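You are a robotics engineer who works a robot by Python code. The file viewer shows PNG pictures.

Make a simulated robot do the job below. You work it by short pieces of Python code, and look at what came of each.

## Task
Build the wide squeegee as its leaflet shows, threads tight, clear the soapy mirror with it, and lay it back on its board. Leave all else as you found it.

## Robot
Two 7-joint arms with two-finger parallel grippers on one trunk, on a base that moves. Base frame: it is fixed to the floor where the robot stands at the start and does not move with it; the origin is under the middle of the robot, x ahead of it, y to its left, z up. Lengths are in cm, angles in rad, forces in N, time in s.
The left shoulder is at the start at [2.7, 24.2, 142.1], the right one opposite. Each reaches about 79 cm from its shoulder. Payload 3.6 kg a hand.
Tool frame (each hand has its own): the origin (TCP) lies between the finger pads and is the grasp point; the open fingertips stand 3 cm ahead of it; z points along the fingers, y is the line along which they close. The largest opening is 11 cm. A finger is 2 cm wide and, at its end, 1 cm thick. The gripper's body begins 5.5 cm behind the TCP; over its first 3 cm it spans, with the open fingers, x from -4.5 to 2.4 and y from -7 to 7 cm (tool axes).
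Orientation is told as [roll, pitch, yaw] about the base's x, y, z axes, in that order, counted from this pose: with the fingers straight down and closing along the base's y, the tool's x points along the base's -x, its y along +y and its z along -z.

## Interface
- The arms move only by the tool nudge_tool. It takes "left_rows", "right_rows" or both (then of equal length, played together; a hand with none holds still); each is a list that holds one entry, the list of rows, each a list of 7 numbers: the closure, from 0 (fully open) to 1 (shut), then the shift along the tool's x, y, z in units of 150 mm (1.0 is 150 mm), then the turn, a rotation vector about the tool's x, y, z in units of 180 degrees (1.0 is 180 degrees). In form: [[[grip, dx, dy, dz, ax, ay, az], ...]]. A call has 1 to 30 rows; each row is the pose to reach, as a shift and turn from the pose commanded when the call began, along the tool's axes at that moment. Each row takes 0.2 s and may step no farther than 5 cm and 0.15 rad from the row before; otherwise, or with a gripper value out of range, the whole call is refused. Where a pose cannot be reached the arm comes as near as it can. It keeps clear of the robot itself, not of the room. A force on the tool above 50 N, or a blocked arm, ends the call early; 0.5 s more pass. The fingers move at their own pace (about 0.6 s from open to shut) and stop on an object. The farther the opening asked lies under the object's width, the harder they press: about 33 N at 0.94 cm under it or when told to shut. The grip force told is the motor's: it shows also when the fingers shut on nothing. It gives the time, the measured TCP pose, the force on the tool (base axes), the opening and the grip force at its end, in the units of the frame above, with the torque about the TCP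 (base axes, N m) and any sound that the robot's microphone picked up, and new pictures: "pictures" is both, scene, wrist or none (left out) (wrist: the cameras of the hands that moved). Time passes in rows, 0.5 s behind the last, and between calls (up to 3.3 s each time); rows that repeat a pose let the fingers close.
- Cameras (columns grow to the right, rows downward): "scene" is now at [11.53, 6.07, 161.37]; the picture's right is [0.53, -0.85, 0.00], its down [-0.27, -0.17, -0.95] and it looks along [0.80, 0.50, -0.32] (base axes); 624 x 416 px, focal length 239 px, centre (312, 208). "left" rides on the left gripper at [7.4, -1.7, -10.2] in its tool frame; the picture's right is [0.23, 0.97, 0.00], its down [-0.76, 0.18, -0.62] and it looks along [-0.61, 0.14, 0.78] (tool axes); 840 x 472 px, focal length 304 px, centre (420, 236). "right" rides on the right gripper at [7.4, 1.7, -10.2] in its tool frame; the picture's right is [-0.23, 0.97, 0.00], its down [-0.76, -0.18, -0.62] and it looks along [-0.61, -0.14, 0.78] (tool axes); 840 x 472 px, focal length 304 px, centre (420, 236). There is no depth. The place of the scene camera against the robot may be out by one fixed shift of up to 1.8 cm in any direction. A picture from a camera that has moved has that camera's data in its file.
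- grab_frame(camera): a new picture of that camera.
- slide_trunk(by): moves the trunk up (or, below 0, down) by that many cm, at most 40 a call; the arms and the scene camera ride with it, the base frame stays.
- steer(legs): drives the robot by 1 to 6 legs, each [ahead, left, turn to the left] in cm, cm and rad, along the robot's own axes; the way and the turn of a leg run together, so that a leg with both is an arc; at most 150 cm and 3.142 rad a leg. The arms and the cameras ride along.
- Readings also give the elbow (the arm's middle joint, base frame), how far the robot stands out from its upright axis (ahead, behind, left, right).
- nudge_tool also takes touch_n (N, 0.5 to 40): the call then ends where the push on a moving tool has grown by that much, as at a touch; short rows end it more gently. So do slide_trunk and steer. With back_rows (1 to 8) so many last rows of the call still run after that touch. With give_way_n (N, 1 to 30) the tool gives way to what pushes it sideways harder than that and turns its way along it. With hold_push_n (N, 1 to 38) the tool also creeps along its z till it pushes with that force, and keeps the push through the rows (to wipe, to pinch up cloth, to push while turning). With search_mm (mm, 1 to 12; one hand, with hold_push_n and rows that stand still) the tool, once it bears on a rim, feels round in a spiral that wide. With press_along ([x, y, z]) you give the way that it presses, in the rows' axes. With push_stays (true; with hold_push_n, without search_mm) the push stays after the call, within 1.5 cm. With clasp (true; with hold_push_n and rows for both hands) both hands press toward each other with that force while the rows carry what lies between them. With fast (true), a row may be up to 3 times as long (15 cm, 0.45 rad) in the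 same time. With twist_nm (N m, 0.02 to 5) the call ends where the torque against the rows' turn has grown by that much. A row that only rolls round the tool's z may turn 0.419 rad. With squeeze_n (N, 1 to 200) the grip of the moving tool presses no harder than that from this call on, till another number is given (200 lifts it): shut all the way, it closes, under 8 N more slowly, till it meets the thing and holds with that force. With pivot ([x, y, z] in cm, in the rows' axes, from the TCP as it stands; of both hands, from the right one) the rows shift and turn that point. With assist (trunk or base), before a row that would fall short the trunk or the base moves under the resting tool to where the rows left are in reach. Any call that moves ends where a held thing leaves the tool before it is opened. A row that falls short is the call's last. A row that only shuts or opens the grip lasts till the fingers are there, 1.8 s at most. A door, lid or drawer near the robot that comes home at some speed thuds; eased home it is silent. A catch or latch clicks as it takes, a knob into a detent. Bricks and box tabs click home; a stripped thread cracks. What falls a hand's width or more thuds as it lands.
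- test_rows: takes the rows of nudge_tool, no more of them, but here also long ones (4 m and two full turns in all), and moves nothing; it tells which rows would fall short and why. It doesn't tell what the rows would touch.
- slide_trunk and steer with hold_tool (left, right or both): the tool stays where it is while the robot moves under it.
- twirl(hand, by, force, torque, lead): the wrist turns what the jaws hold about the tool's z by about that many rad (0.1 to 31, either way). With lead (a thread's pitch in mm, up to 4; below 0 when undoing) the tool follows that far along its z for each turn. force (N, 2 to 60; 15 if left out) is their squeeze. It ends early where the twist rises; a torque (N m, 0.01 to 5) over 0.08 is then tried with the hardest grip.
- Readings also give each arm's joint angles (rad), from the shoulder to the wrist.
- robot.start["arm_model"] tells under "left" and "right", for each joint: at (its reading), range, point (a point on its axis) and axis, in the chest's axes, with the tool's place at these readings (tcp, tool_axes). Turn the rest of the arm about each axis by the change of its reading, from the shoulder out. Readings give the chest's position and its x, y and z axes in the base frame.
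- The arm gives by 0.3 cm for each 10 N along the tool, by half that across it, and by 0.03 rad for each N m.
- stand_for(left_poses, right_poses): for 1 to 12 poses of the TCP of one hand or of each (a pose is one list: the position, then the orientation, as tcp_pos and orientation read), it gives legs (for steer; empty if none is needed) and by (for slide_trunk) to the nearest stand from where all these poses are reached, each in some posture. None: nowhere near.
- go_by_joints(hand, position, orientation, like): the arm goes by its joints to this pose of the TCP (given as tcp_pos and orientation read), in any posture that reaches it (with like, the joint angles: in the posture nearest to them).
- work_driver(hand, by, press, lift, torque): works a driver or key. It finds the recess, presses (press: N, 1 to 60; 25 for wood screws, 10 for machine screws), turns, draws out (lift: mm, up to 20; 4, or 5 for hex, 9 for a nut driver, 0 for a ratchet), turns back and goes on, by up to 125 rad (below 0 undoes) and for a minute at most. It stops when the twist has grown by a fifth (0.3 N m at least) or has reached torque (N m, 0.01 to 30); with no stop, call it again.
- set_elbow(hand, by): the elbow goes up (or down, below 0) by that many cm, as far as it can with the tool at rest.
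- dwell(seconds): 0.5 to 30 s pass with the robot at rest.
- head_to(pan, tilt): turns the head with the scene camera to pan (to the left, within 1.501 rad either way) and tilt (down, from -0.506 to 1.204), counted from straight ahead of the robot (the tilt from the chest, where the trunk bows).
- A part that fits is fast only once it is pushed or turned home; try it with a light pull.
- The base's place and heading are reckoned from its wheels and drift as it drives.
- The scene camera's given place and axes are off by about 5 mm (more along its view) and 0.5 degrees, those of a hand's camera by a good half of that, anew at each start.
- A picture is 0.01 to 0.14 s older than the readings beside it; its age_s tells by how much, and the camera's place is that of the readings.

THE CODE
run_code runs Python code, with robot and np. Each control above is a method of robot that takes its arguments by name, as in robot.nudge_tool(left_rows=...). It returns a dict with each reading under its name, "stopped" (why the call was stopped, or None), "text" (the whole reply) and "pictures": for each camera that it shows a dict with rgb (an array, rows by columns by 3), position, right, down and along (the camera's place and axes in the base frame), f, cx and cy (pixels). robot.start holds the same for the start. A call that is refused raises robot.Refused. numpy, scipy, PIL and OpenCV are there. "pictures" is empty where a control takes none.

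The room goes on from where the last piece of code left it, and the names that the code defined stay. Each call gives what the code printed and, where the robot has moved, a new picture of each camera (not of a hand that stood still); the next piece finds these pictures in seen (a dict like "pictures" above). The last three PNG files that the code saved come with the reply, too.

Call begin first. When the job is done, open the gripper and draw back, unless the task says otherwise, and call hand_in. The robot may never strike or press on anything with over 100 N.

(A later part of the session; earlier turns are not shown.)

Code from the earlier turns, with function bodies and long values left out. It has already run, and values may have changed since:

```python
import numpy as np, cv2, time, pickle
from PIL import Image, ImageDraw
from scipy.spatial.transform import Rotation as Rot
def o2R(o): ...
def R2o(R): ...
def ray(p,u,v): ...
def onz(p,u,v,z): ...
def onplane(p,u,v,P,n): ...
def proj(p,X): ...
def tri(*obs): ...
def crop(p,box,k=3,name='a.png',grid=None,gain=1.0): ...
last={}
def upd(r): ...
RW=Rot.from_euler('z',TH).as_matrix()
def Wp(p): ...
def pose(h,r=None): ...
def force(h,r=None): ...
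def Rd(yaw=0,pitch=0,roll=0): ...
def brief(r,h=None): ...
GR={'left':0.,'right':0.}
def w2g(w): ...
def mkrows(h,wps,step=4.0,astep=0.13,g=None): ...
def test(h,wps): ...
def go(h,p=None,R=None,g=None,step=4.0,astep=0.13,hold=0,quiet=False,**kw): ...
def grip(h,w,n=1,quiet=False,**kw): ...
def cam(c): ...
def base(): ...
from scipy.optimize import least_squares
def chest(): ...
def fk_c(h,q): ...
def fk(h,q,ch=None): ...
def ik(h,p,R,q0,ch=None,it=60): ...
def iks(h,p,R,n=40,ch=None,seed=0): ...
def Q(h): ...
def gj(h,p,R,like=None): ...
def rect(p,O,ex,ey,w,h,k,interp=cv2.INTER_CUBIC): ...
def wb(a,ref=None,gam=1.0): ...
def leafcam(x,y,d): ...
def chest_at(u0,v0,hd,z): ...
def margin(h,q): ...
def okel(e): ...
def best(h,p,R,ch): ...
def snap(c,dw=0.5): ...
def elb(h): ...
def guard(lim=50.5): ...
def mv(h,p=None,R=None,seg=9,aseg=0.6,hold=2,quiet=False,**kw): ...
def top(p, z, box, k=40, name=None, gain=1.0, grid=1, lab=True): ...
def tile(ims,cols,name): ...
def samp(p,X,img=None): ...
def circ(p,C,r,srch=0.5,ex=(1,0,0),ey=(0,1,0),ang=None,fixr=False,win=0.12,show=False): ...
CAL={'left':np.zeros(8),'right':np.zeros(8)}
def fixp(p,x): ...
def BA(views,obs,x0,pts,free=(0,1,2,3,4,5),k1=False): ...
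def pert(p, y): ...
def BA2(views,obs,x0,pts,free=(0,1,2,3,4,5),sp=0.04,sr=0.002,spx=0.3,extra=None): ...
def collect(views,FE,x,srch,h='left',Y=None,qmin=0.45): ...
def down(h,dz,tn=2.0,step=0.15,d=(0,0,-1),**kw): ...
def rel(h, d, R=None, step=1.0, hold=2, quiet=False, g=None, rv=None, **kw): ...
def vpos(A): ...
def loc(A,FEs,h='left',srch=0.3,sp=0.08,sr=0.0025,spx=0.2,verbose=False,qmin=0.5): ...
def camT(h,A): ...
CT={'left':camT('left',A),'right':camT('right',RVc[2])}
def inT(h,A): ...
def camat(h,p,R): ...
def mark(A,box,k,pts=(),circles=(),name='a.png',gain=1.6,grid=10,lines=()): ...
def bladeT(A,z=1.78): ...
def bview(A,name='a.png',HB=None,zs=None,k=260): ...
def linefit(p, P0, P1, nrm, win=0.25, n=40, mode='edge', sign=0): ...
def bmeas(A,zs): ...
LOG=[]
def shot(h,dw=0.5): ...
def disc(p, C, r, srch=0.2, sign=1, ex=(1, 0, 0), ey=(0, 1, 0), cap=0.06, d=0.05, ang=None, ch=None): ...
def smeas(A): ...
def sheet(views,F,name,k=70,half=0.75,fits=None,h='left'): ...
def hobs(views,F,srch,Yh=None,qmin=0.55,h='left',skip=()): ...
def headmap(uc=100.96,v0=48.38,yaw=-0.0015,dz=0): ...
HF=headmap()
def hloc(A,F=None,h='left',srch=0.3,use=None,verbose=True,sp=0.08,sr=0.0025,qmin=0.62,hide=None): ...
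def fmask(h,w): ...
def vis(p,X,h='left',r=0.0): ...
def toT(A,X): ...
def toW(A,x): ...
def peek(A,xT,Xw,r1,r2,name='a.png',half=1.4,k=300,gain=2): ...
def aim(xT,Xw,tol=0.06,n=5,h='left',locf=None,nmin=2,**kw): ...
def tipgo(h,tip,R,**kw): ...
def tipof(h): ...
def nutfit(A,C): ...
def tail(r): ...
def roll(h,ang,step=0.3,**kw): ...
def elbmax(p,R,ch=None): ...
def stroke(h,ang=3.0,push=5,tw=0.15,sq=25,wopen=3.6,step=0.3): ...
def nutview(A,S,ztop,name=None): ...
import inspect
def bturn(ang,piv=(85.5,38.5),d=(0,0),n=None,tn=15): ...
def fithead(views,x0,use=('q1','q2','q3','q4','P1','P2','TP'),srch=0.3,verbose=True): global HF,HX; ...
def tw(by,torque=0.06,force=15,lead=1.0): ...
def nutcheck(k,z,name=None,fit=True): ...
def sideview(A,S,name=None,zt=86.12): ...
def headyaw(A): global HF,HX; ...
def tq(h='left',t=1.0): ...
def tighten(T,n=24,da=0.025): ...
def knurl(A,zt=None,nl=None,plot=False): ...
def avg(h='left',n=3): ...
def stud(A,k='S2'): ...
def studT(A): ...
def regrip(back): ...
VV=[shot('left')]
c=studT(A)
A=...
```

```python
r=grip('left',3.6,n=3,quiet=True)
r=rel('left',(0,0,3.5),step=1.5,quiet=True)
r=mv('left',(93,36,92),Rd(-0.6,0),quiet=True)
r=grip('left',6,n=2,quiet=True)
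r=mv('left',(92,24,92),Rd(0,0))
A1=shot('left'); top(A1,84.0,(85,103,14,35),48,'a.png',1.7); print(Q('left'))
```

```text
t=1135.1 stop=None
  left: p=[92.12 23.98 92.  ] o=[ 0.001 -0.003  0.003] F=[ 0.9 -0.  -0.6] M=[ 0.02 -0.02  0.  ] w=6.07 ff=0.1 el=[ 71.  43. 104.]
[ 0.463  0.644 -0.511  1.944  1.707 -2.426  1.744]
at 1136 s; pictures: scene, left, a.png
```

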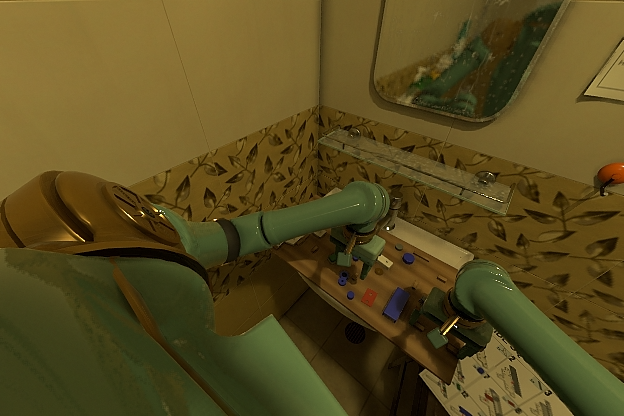

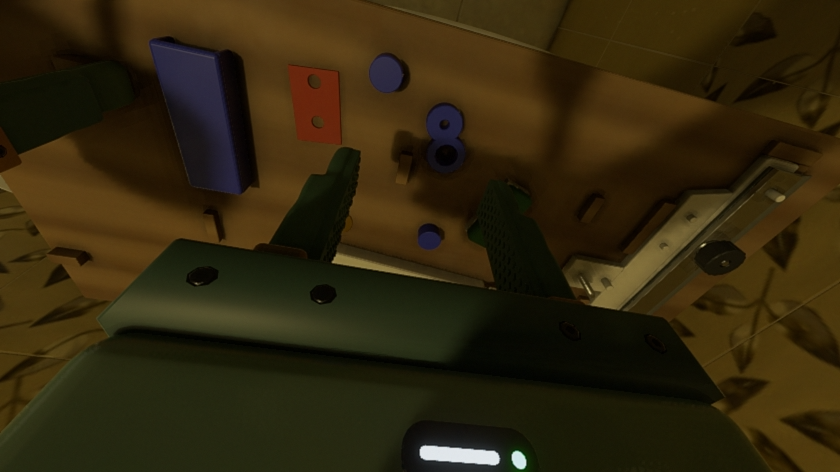

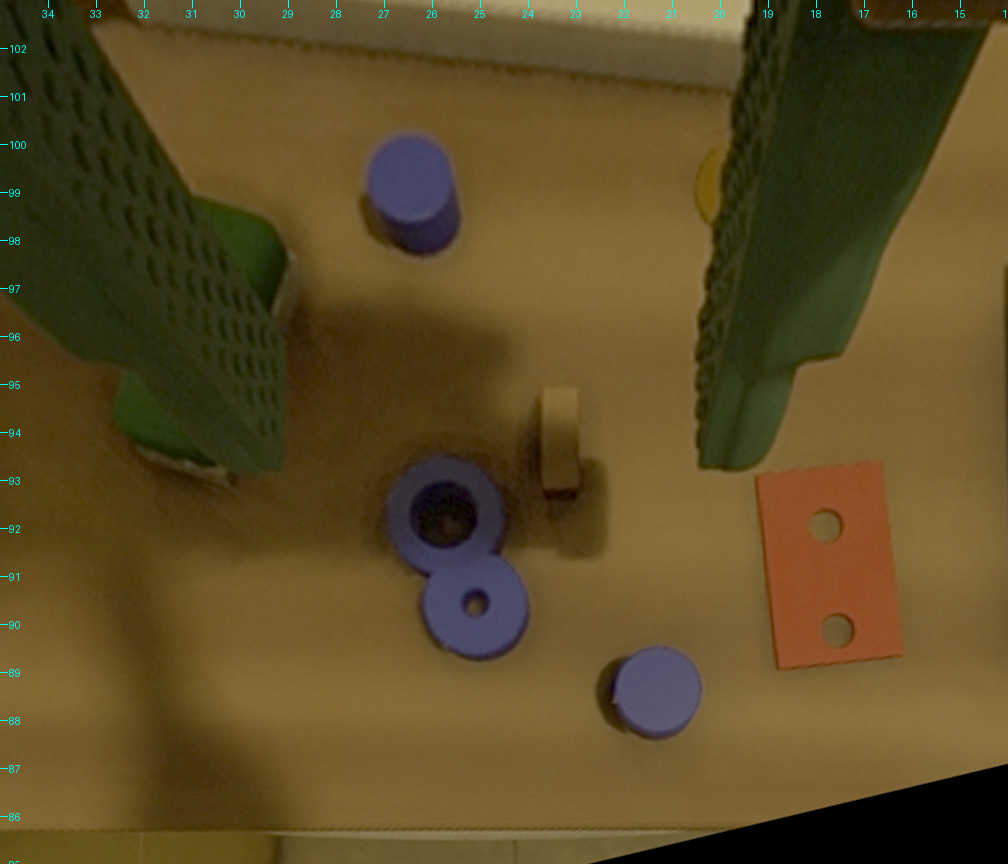

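```python
src='''
BLUE=np.array([-0.6,-0.4,1.0])
def capfit(A,C,r=0.88,srch=0.35,ex=(1,0,0),ey=(0,1,0),ang=None):
    return disc(A,C,r,srch,sign=1,cap=0.06,d=0.07,ch=BLUE,ex=ex,ey=ey,ang=ang)
def centre(fitf,C,xT,n=3,tol=(0.1,0.15),h='left'):
    for it in range(n+1):
        A=shot(h); C=fitf(A,C); x=toT(A,C); e=C-toW(A,xT); print('  part',np.round(C,2),'in tool',x.round(2),'err',e.round(2))
        et=A['tR'].T@np.r_[e[:2],0]
        if (abs(et[0])<tol[0] and abs(et[1])<tol[1]) or it==n: break
        rel(h,np.r_[e[:2]*0.9,0],quiet=True)
    return A,C
'''
open('h23.py','w').write(src); exec(src)
r=grip('left',2.9,n=2,quiet=True)
r=mv('left',(88.63,21.24,88.3),Rd())
cf=lambda A,C: circ(A,C,0.88,srch=0.3,ang=np.radians(np.linspace(-70,70,30)) ,fixr=True)['C']
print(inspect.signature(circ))
A=shot('left'); C=capfit(A,(88.63,21.3,84.0),ang=np.radians(np.linspace(-100,100,30)))['C']; print(C)
mark(A,(370,120,470,220),8,circles=[(C,0.88,'red'),(C-np.array([0,0,1.1]),0.88,'yellow')],gain=2)
```

```text
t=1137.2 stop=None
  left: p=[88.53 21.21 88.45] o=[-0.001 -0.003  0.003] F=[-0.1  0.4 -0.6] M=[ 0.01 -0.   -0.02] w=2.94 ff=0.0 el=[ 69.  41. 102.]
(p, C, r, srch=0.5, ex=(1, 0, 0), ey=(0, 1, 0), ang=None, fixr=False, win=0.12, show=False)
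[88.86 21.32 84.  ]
at 1138 s; pictures: scene, left, a.png
```

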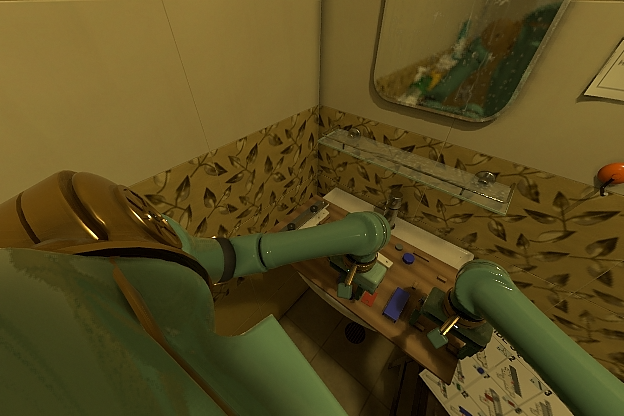

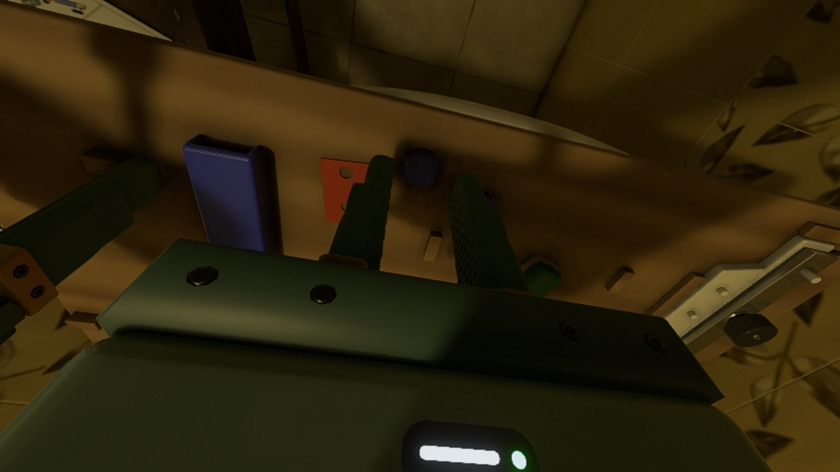

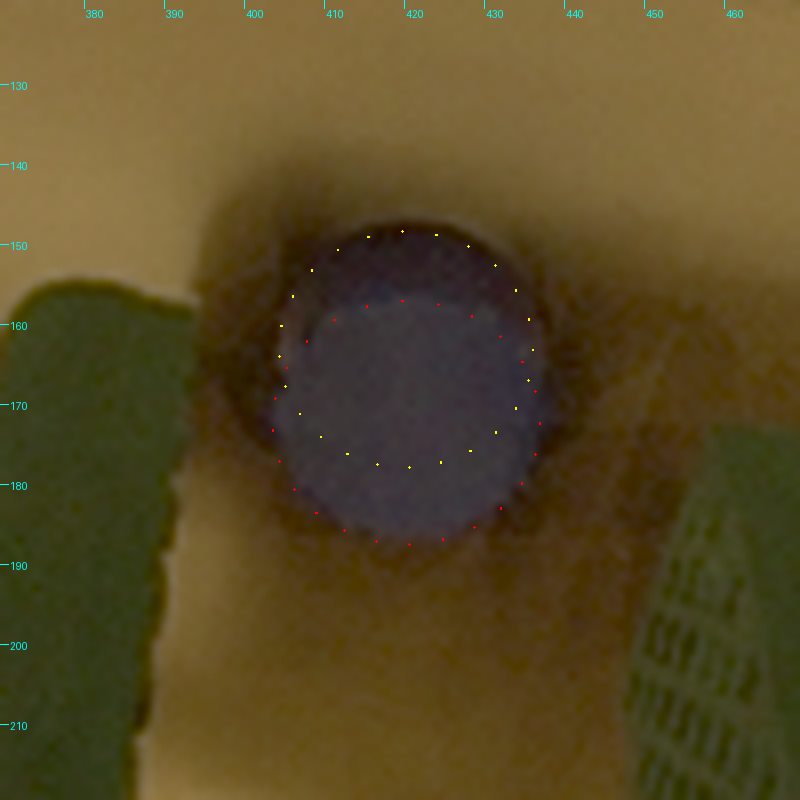

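```python
r=mv('left',(88.78,21.26,86.25),Rd(),step=0.7,touch_n=5)
cf=lambda A,C: capfit(A,C,0.9,ang=np.radians(np.linspace(-100,100,30)))['C']
A,C=centre(cf,np.array([88.8,21.3,84.0]),np.array([0,0.06,2.25]))
r=grip('left',0,n=5,squeeze_n=15); A0=shot('left'); zg=A0['tp'][2]
r=rel('left',(0,0,4.0),step=1.0)
A=avg(); T=inT('left',A); zt=zg-84.0
f=capfit(T,(0,0.06,zt),0.9,ang=np.radians(np.linspace(120,240,30))); print(zt,f)
mark(T,(385,155,465,225),10,circles=[(f['C'],0.9,'red'),(f['C']+np.array([0,0,1.1]),0.9,'yellow')],gain=2.4)
```

```text
t=1139.2 stop=None
  left: p=[88.78 21.21 86.22] o=[-0.001 -0.001  0.001] F=[-0.3  0.2 -1.1] M=[-0.01 -0.01 -0.01] w=2.94 ff=0.1 el=[ 68.  41. 101.]
  part [88.92 21.36 84.  ] in tool [-0.14  0.14  2.23] err [0.14 0.08 0.02]
  part [88.69 21.16 84.  ] in tool [ 0.29 -0.22  2.36] err [-0.29 -0.28 -0.11]
  part [88.82 21.22 84.  ] in tool [-0.16  0.23  2.15] err [0.16 0.17 0.1 ]
  part [88.81 21.2  84.  ] in tool [0.02 0.07 2.23] err [-0.02  0.01  0.02]
t=1145.3 stop=None
  left: p=[88.8  21.2  86.23] o=[ 0.002  0.    -0.006] F=[ 0.1 -0.7 -0.2] M=[ 0.02 -0.02  0.  ] w=1.71 ff=16.2 el=[ 68.  41. 101.]
t=1147.1 stop=None
  left: p=[88.7  21.29 90.27] o=[ 0.002  0.    -0.006] F=[0.3 0.2 0.2] M=[-0.    0.02 -0.01] w=1.71 ff=16.6 el=[ 70.  42. 103.]
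2.230000000000004 {'C': array([0.145, 0.095, 2.23 ]), 'r': 0.9, 'q': 0.9002697888450627, 'uv': array([424.043, 187.953])}
at 1149 s; pictures: scene, left, a.png
```

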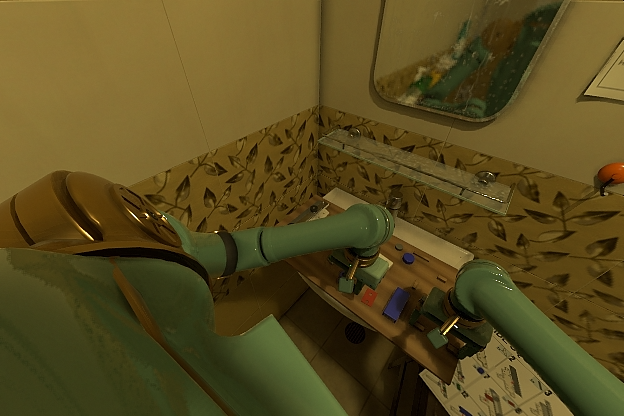

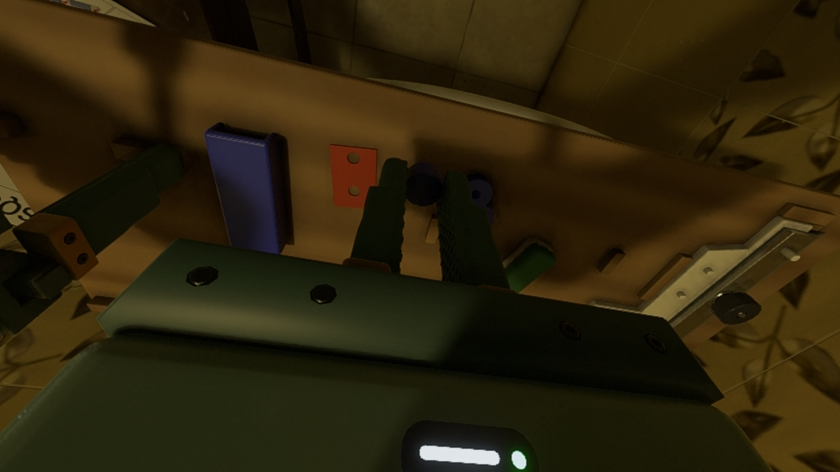

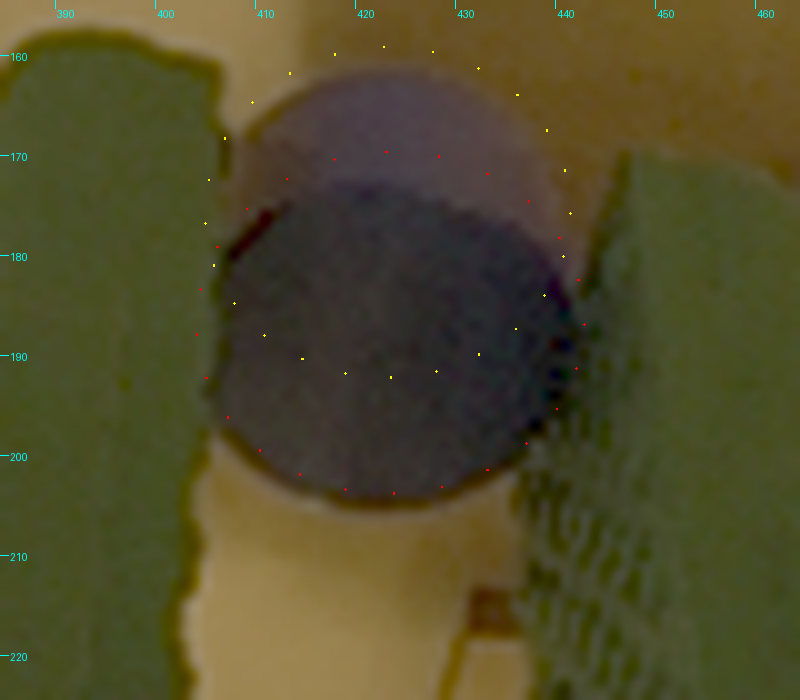

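```python
src='''
def cylfit(T,C,r,hgt,srch=0.25,span=62,axis=(0,0,1),ex=(1,0,0),ey=(0,1,0)):
    # C: centre of the top face; far arc of the top and near arc of the bottom, by brightness edges (frame of T)
    C=np.array(C,float); ex=np.array(ex,float); ey=np.array(ey,float); axis=np.array(axis,float)
    a=np.radians(np.linspace(-span,span,25)); D1=-np.cos(a)[:,None]*ex+np.sin(a)[:,None]*ey; D2=np.cos(a)[:,None]*ex+np.sin(a)[:,None]*ey
    for s,st in((srch,0.02),(0.03,0.005)):
        g=np.arange(-s,s+1e-6,st); G=g[:,None,None]*ex+g[None,:,None]*ey; X=C+G[:,:,None,:]; sc=0
        for D,o in((D1,0*axis),(D2,hgt*axis)):
            e=np.abs((samp(T,X+o+D*(r+0.04))-samp(T,X+o+D*(r-0.04))).mean(-1)); sc=sc+e.mean(-1)/(e.mean(-1).max()+1e-9)
        i,j=np.unravel_index(sc.argmax(),sc.shape); C=C+G[i,j]
    return C
'''
open('h24.py','w').write(src); exec(src)
c=cylfit(T,(0,0.06,zt),0.9,1.1); print(c)
xC=c+np.array([0,0,1.1])
r=mv('left',(90,32,91.5),Rd(-1.2,0),quiet=True)
r=upd(robot.slide_trunk(by=4,hold_tool='both')); print(chest()[0])
r=mv('left',(91,42,91),Rd(-2.4,0),quiet=True); VV=[shot('left')]
r=mv('left',(89.8,47.4,89.6),Rd(-2.9,0)); VV.append(shot('left')); print(Q('left'))
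fithead(VV,(100.3,47.3,-0.006))
A,ks=hloc(VV[-1]); T=inT('left',A); print(cylfit(T,(0,0.06,zt),0.9,1.1))
mark(A,(330,40,600,260),4,circles=[(HF[k][0],HF[k][1],'red') for k in HF]+[(toW(A,xC),0.9,'cyan'),(toW(A,c),0.9,'lime')],gain=2.2)
```

```text
[0.03 0.1  2.23]
[ 50.284   3.963 130.82 ]
t=1158.5 stop=None
  left: p=[89.96 47.18 89.6 ] o=[ 0.003 -0.003 -2.898] F=[ 0.7 -0.3  0.2] M=[ 0.01 -0.01  0.02] w=1.71 ff=15.8 el=[ 61.  50. 109.]
[ 0.009  0.812  0.065  1.639  1.466 -1.976 -2.091]
head [100.301  47.323  -0.008] [(0, 'q1', 0.05), (0, 'q2', 0.04), (0, 'P1', 0.01), (0, 'TP', 0.04), (1, 'q1', 0.02), (1, 'q2', 0.02)]
   hloc [('q1', 0.1), ('q2', 0.1)] [-0.   -0.03 -0.02] [-0.1 -0.  -0.2]
[0.01 0.07 2.23]
at 1159 s; pictures: scene, left, a.png
```

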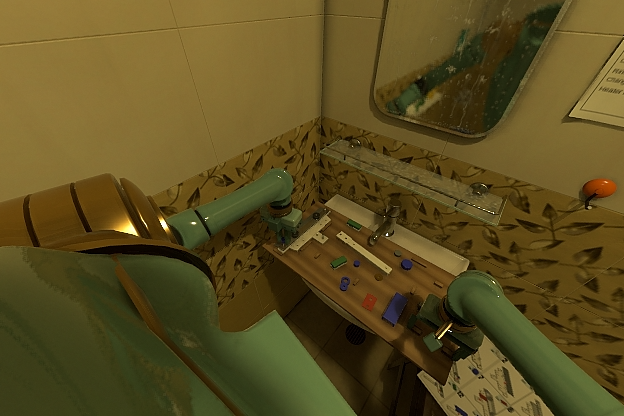

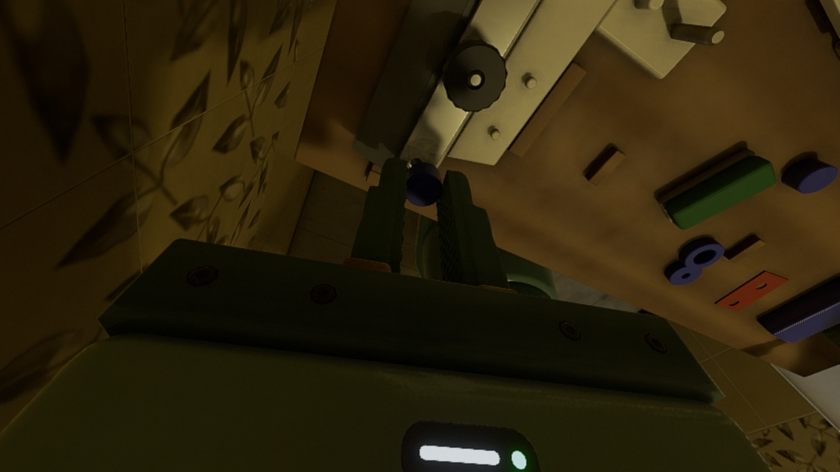

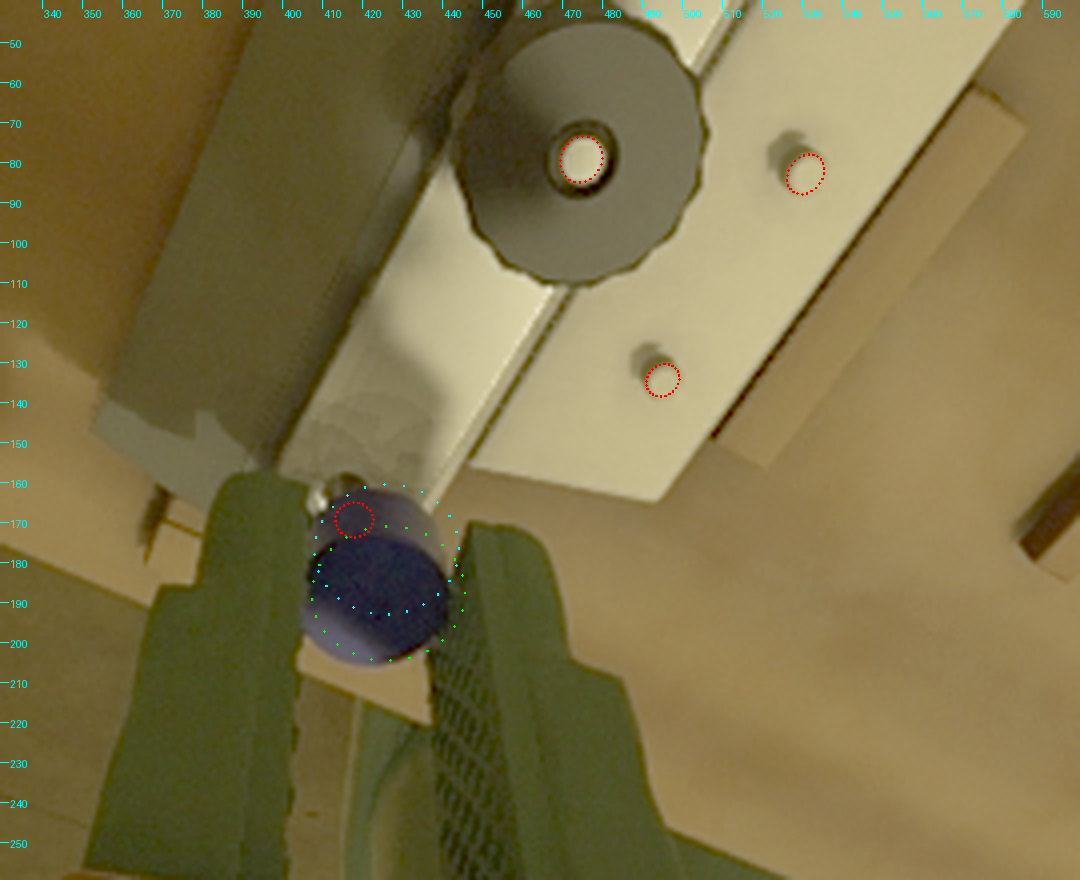

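```python
D=np.array([a['tR'].T@(a['position']-a['tp'])-CT['left']['position'] for a in LOG[-80:] if a.get('h')=='left'])
print(D.mean(0),D.std(0)); print(D[-12:].round(2))
E=np.array([Rot.from_matrix((a['tR'].T@np.array([a['right'],a['down'],a['along']]).T)@np.array([CT['left'][k] for k in('right','down','along')])).as_rotvec() for a in LOG[-80:] if a.get('h')=='left']); print(E.mean(0)*1000,E.std(0)*1000)
```

```text
[ 0.027 -0.035  0.037] [0.107 0.084 0.083]
[[ 0.3   0.04  0.03]
 [-0.03  0.09  0.11]
 [ 0.05  0.12 -0.01]
 [ 0.29 -0.13  0.06]
 [ 0.09  0.13  0.  ]
 [ 0.05 -0.01  0.08]
 [ 0.1   0.14  0.05]
 [ 0.05 -0.16  0.11]
 [ 0.05 -0.15  0.12]
 [ 0.05 -0.15  0.12]
 [ 0.03  0.08 -0.07]
 [ 0.02 -0.14 -0.09]]
[ 1.024 -1.722  2.139] [1.498 1.395 1.224]
at 1159 s; pictures: none, as the robot has not moved
```

```python
src='''
def shot(h,dw=0.5):
    A=fixp(snap(h,dw),CAL[h])
    if h in CT:
        c=CT[h]; Rc=np.array([A[k] for k in('right','down','along')]).T; Rt=np.array([c[k] for k in('right','down','along')]).T
        tR=Rot.from_matrix([A['tR'],Rc@Rt.T]).mean().as_matrix()
        tp=(A['tp']+A['position']-tR@c['position'])/2
        A['tp'],A['tR']=tp,tR; A['position']=tp+tR@c['position']
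        for k in('right','down','along'): A[k]=tR@c[k]
    A['h']=h; A['w']=last[h+'_gripper_width']; A['t']=last['t']; LOG.append(A); return A
def hloc(A,F=None,h='left',srch=0.3,use=None,verbose=True,sp=0.08,sr=0.0025,qmin=0.62,hide=None,skip=('TS',)):
    F=F or HF
    ks=[k for k in F if (use is None or k in use) and k not in skip and k not in GONE and vis(A,F[k][0],h,0.3) and not (hide and hide(A,F[k][0]))]
    if not ks: print('   no head features'); return A,[]
    a=np.linspace(0,2*np.pi,24,endpoint=False); D=np.c_[np.cos(a),np.sin(a),0*a]
    g=np.arange(-srch,srch+1e-6,0.03); G=np.stack(np.meshgrid(g,g,[0],indexing='ij'),-1)[:,:,0]; sc=0
    for k in ks:
        C,r=F[k]; X=C+G[:,:,None,:]; sc=sc+np.tanh((samp(A,X+D*(r-.06))-samp(A,X+D*(r+.06))).mean(-1)/0.02).mean(-1)
    i,j=np.unravel_index(sc.argmax(),sc.shape); obs=[]
    for k in ks:
        f=disc(A,F[k][0]+G[i,j],F[k][1],0.12,cap=0.1 if k in('S1','S2') else 0.02,d=0.06)
        if f['q']>(0.4 if k in('S1','S2') else qmin): obs.append((k,F[k][0],f['uv']))
    if not obs: print('   no head fits'); return A,[]
    X=np.array([o[1] for o in obs]); U=np.array([o[2] for o in obs]); sg=np.r_[[sp]*3,[sr]*3]
    s=least_squares(lambda y:np.r_[((proj(pert(A,y),X)-U)/0.35).ravel(),y/sg],np.zeros(6),loss='soft_l1',f_scale=1.5,x_scale=sg)
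    q=pert(A,s.x); q['tp']=A['tp']+s.x[:3]; q['tR']=Rot.from_rotvec(s.x[3:]).as_matrix()@A['tR']
    if verbose: print('   hloc',[(o[0],round(float(np.linalg.norm(proj(q,o[1])-o[2])),1)) for o in obs],s.x[:3].round(2),(s.x[3:]*1000).round(1))
    return q,[o[0] for o in obs]
GONE=set()
'''
open('h25.py','w').write(src); exec(src); print(list(CT))
xC=np.array([0.02,0.085,3.33]); GONE={'P1'}
r=rel('left',(-0.2,0.2,-0.65),quiet=True)
A,e,m=aim(xC,HF['P1'][0]+np.array([0,0,0.3]),n=5,tol=0.05)
```

```text
['left', 'right']
   hloc [('S1', 0.3), ('q1', 0.0), ('q2', 0.5)] [-0.08 -0.01  0.03] [-1.   0.5 -1.2]
  aim err [ 0.061 -0.086 -0.092] mean [ 0.061 -0.086 -0.092] o [ 0.002 -0.005 -2.898]
   hloc [('S1', 0.4), ('q1', 0.3), ('q2', 0.4)] [-0.02 -0.07  0.05] [-1.7 -0.2 -0.2]
  aim err [-0.03  -0.017 -0.053] mean [-0.015 -0.008 -0.026] o [ 0.003 -0.004 -2.897]
at 1161 s; pictures: scene, left
```

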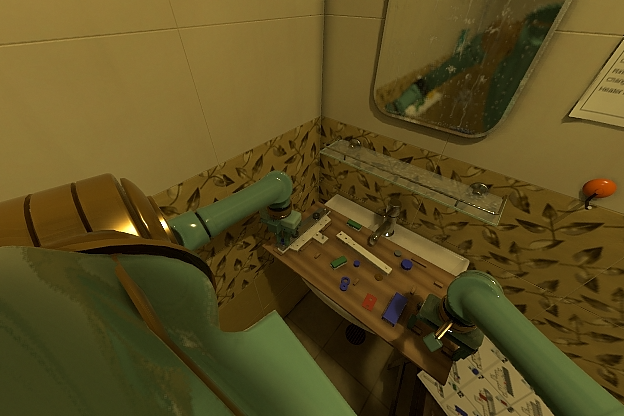

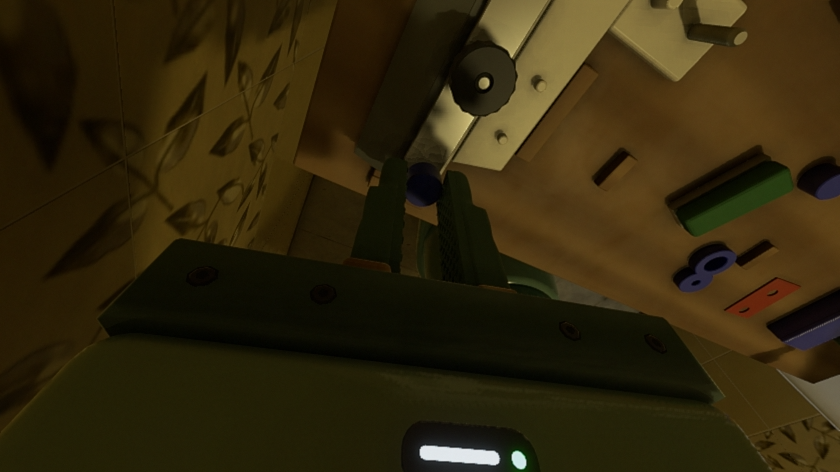

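```python
def state(xT,Xw,**kw):
    A=shot('left',0.7); F=force('left'); B,ks=hloc(A,verbose=False,**kw); print('  at',(toW(B,xT)-Xw).round(2),'F',F.round(1),'z',A['tp'][2].round(2),ks); return B
for i in range(3):
    z=pose('left')[0][2]-3.33
    if z<84.6: break
    r=down('left',z-84.35,tn=4,step=0.08); tail(r)
    B=state(xC,HF['P1'][0])
    if force('left')[2]>2.5: break
T=inT('left',B); print(cylfit(T,(0,0.06,2.23),0.9,1.1))
crop(B,(345,110,505,260),6,'a.png',gain=2.4)
```

```text
t=1164.8 stop=None
  left: p=[89.83 47.42 87.72] o=[ 0.003 -0.003 -2.896] F=[-0.  -0.1  0. ] M=[ 0.01 -0.    0.  ] w=1.71 ff=15.7 el=[ 61.  49. 109.]
left joints allow a turn about the tool's z of: [0.873, -6.283]
  at [-0.07 -0.05 -0.85] F [ 0.   0.9 -1.1] z 87.62 ['S1', 'q1', 'q2']
[0.035 0.09  2.23 ]
at 1165 s; pictures: scene, left, a.png
```

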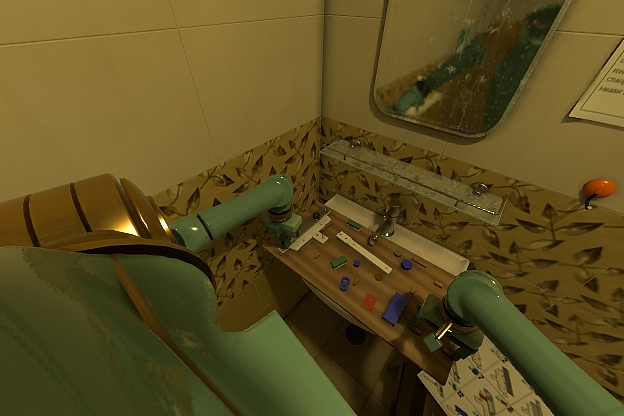

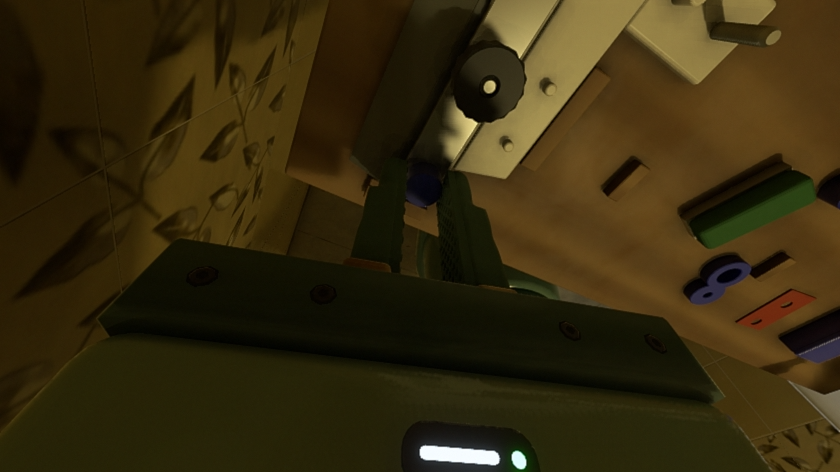

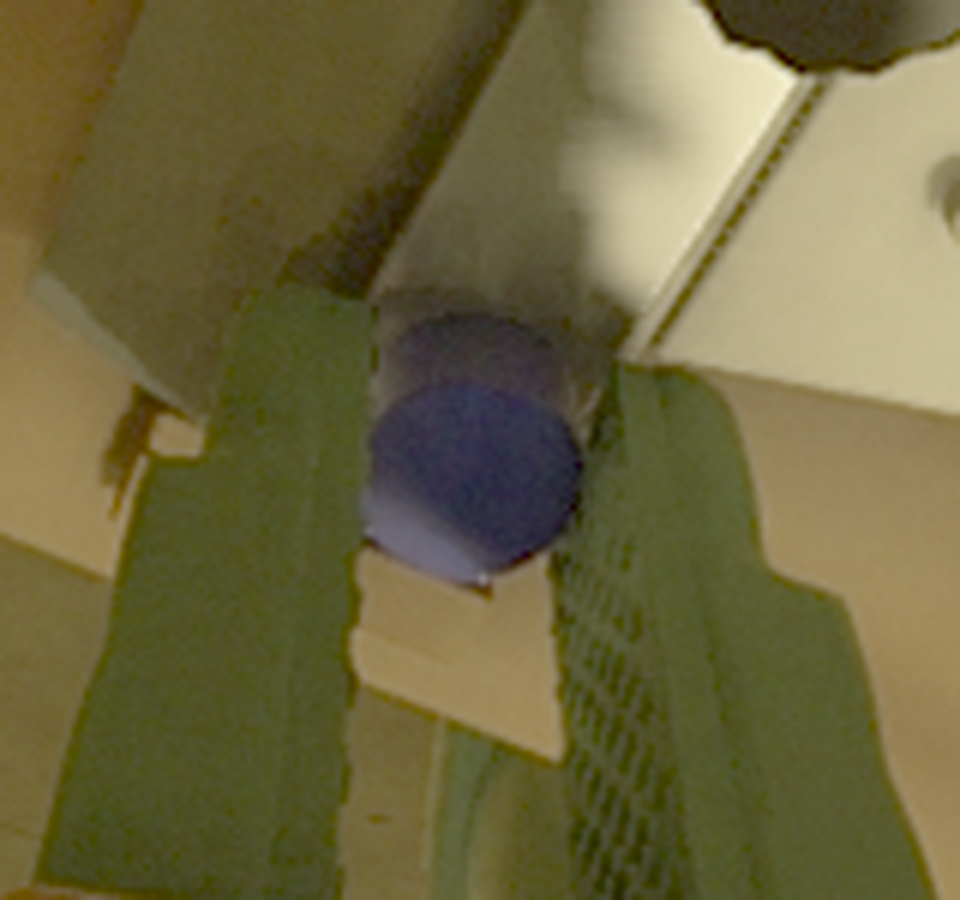

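```python
r=down('left',0.6,tn=8,step=0.06); tail(r)
B=state(xC,HF['P1'][0]); T=inT('left',B); print(cylfit(T,(0,0.06,2.23),0.9,1.1))
crop(B,(345,110,505,260),6,'a.png',gain=2.4)
```

```text
t=1167.5 stop=stopped in row 7 (left hand): the force on the tool changed by as much as was asked; the commanded pose now lies on the row's line, as far along as the tool got
  left: p=[89.95 47.53 87.63] o=[ 0.003 -0.003 -2.896] F=[-1.1  0.8  1.8] M=[ 0.03 -0.02  0.02] w=1.71 ff=16.1 el=[ 61.  49. 109.]
left joints allow a turn about the tool's z of: [0.873, -6.283] | stopped in row 7 (left hand): the force on the tool changed by as much as was asked; the commanded pose now lies on the row's line, as far along as the tool got
  at [-0.1  -0.04 -0.89] F [-0.4  0.5  1.4] z 87.55 ['S1', 'q1', 'q2']
[0.035 0.085 2.23 ]
at 1168 s; pictures: scene, a.png
```

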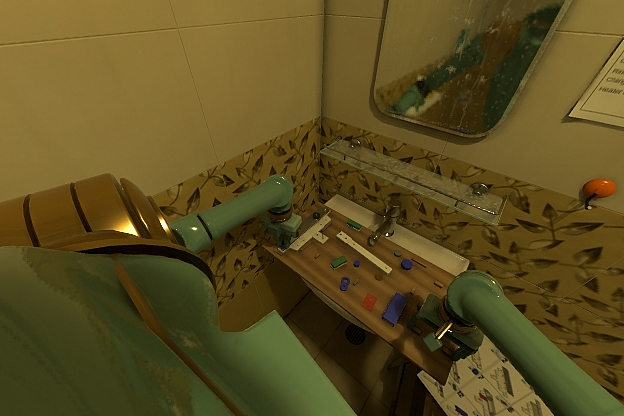

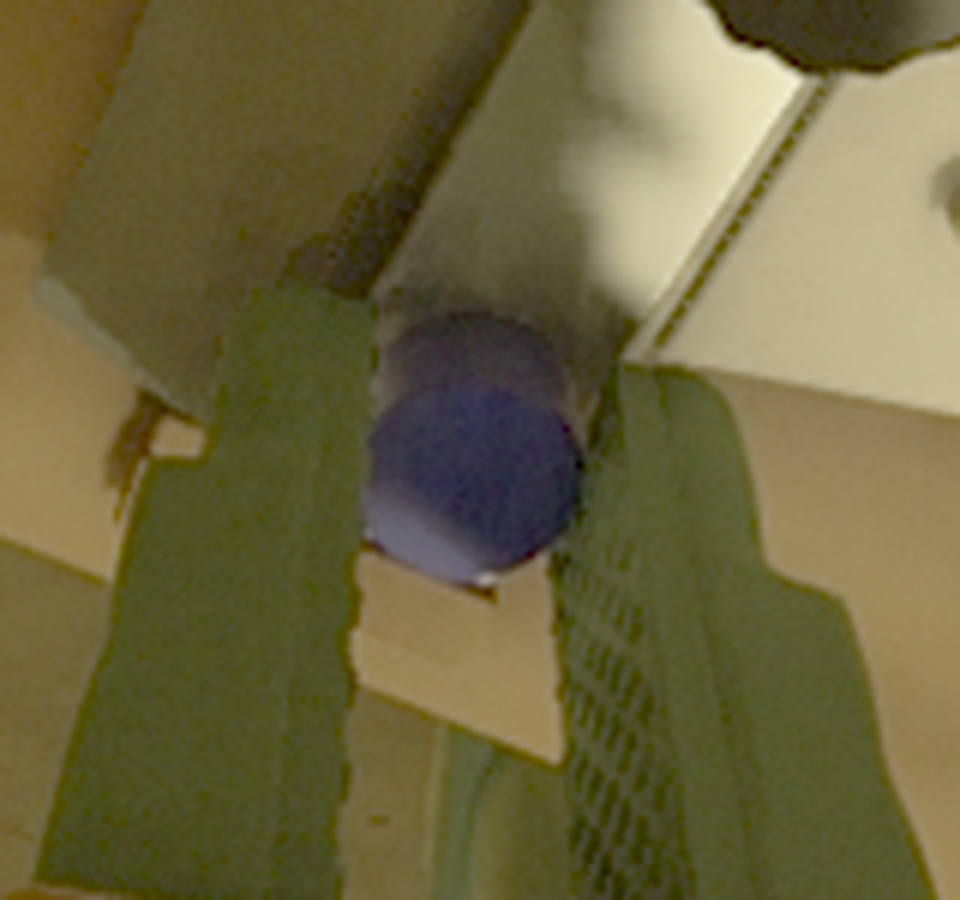

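```python
def push(N,n=10,h='left',**kw):
    r=upd(robot.nudge_tool(**{h+'_rows':[[[GR[h],0,0,0,0,0,0]]*n]},hold_push_n=N,**kw)); brief(r); tail(r); return r
r=grip('left',0,n=3,squeeze_n=200)
r=push(15,12)
B=state(xC,HF['P1'][0]); T=inT('left',B); print(cylfit(T,(0,0.06,2.23),0.9,1.1))
crop(B,(345,110,505,260),6,'a.png',gain=2.4)
```

```text
t=1168.8 stop=None
  left: p=[89.79 47.45 87.6 ] o=[ 0.001 -0.003 -2.9  ] F=[-0.7 -0.1  0.9] M=[-0.   -0.01  0.01] w=1.7 ff=32.9 el=[ 61.  49. 109.]
t=1171.4 stop=None heard=snap
  left: p=[89.81 47.46 87.6 ] o=[-0.001 -0.003 -2.9  ] F=[-4.5  0.2 13.3] M=[-0.03  0.1   0.02] w=1.7 ff=33.2 el=[ 61.  49. 109.]
  right: p=[92.65  1.36 86.14] o=[ 0.003 -0.004  0.   ] F=[2.2 3.1 0. ] M=[-0.17 -0.02  0.04] w=9.57 ff=32.6 el=[ 74. -20. 113.]
left joints allow a turn about the tool's z of: [0.873, -6.283] | heard: snap
  at [-0.09 -0.04 -0.89] F [-4.  -0.6 12.8] z 87.63 ['S1', 'q1', 'q2']
[0.035 0.085 2.23 ]
at 1172 s; pictures: scene, a.png
```

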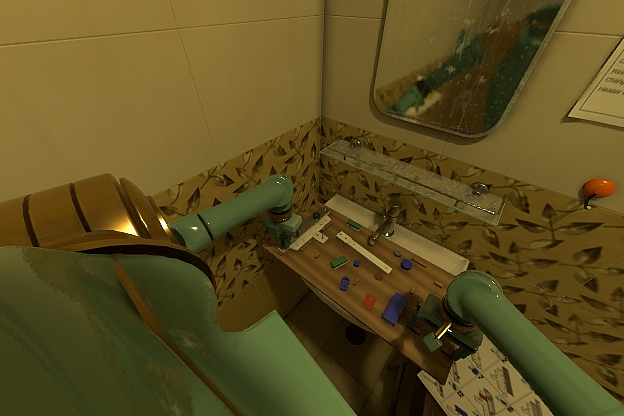

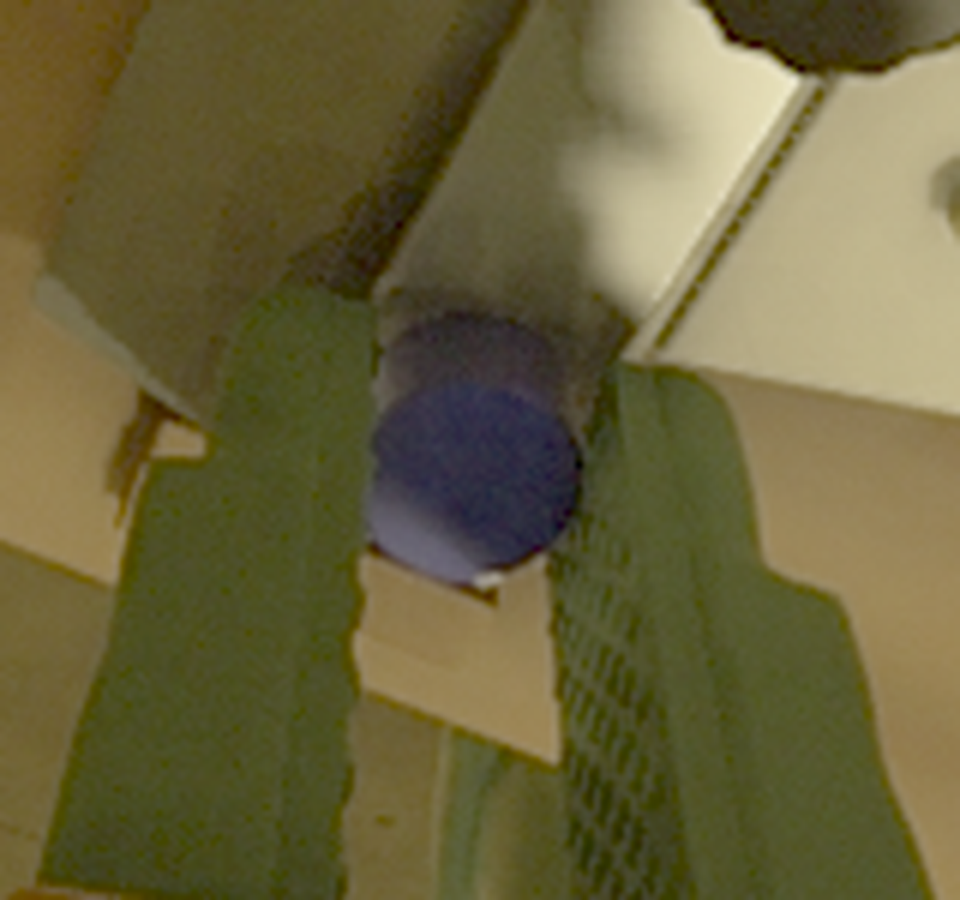

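```python
r=rel('left',(0,0,0.35),quiet=True)
r=grip('left',3.0,n=3,quiet=True)
r=rel('left',(0,0,3.5),step=1.5,quiet=True); A=shot('left'); crop(A,(300,20,620,260),3,'b.png',gain=2)
r=mv('left',(95,38,92),Rd(-1.4,0),quiet=True)
r=upd(robot.slide_trunk(by=-4,hold_tool='both')); print(chest()[0])
R=Rd(0,-0.22)
r=grip('left',2.7,n=2,quiet=True)
r=mv('left',(98.4,26.4,88.5),R)
A=shot('left'); C=cylfit(A,(99.35,26.45,84.0),0.9,1.1,srch=0.4,axis=(0,0,-1),ex=(-1,0,0)); print(C)
mark(A,(370,120,470,220),8,circles=[(C,0.9,'red'),(C-np.array([0,0,1.1]),0.9,'yellow')],gain=2)
```

```text
elbow [ 61.  51. 110.] -> [ 63.  39. 103.] 
[ 51.168   3.756 127.03 ]
t=1188.6 stop=None
  left: p=[98.46 26.44 88.44] o=[-0.003 -0.214  0.001] F=[ 1.  -0.1  0. ] M=[ 0.   -0.02  0.  ] w=2.71 ff=0.1 el=[68. 35. 99.]
[99.375 26.445 84.   ]
at 1189 s; pictures: scene, left, b.png, a.png
```

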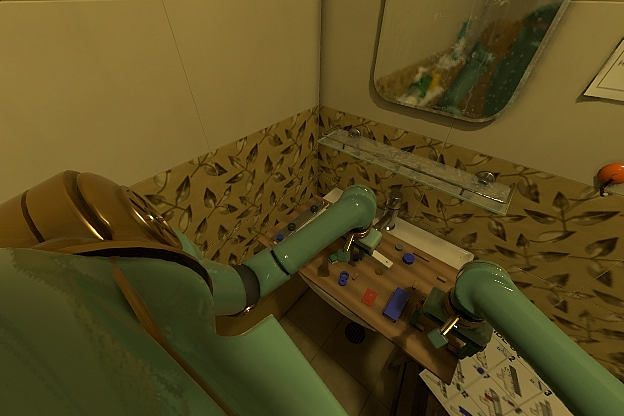

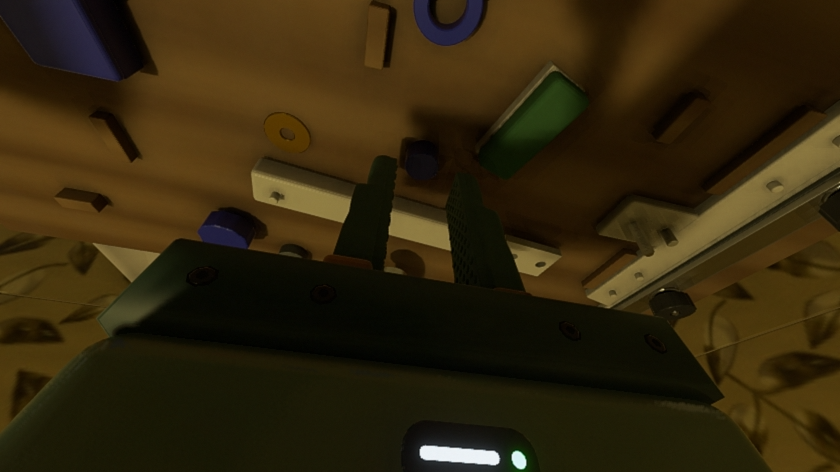

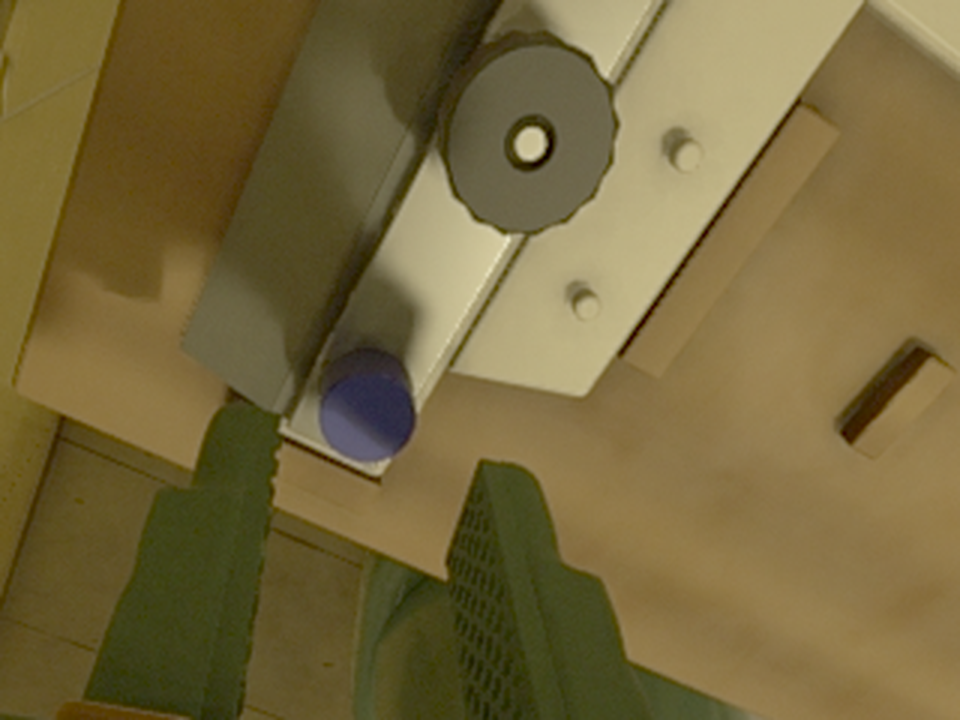

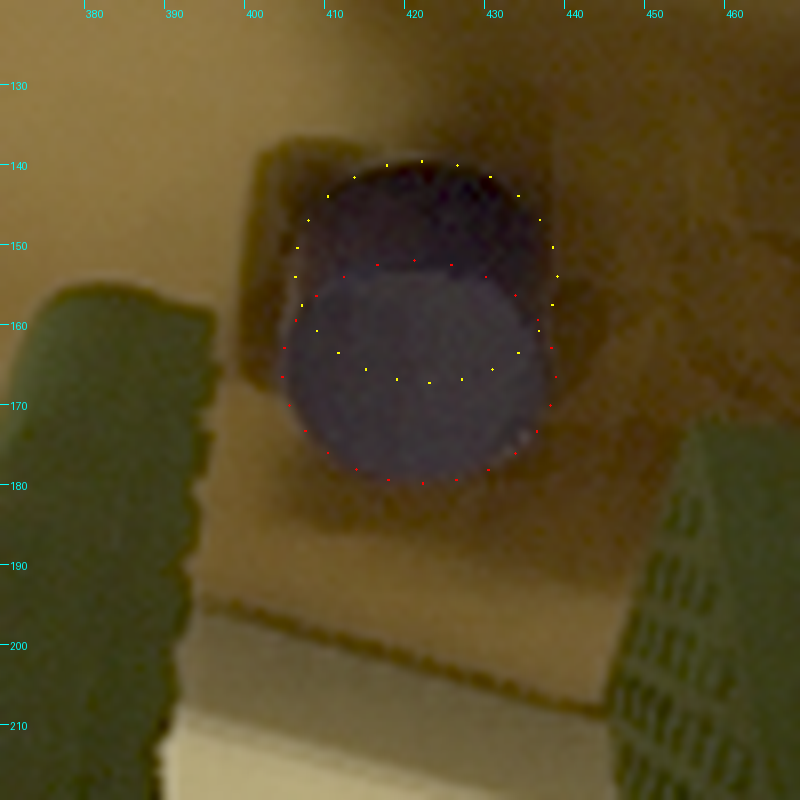

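```python
r=mv('left',(98.98,26.39,86.28),R,step=0.6,touch_n=5)
cf=lambda A,C: cylfit(A,C,0.9,1.1,srch=0.35,axis=(0,0,-1),ex=(-1,0,0))
A,C=centre(cf,C,np.array([0.1,0.08,2.31]),n=2,tol=(0.2,0.15))
r=grip('left',0,n=5,squeeze_n=15); A0=shot('left'); C=cf(A0,C); c=toT(A0,C); ax=A0['tR'].T@np.array([0,0,-1.]); exT=A0['tR'].T@np.array([-1.,0,0]); print(c,ax)
r=rel('left',(0,0,4.5),step=1.0)
A=avg(); T=inT('left',A)
c=cylfit(T,c,0.9,1.1,axis=ax,ex=exT); print(c); xC=c+1.1*ax
mark(T,(385,150,465,225),10,circles=[(c,0.9,'red',exT,np.array([0,1.,0])),(xC,0.9,'yellow',exT,np.array([0,1.,0]))],gain=2.4)
```

```text
t=1190.6 stop=None
  left: p=[99.03 26.28 86.33] o=[ 0.002 -0.219 -0.006] F=[ 0.1 -0.8  0.2] M=[ 0.03 -0.   -0.01] w=2.71 ff=0.0 el=[68. 35. 99.]
  part [99.44 26.33 84.  ] in tool [0.08 0.06 2.43] err [ 0.04 -0.02 -0.11]
t=1192.9 stop=None
  left: p=[99.02 26.33 86.33] o=[-0.001 -0.223  0.003] F=[ 0.2 -1.1  0.2] M=[0.03 0.01 0.02] w=1.67 ff=12.9 el=[68. 36. 99.]
[0.076 0.119 2.414] [0.223 0.002 0.975]
t=1194.9 stop=None
  left: p=[99.   26.41 90.9 ] o=[-0.001 -0.223  0.003] F=[-0.2  0.1 -1.1] M=[-0.02 -0.    0.03] w=1.67 ff=12.8 el=[69. 35. 99.]
[0.076 0.094 2.414]
at 1196 s; pictures: scene, left, a.png
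```

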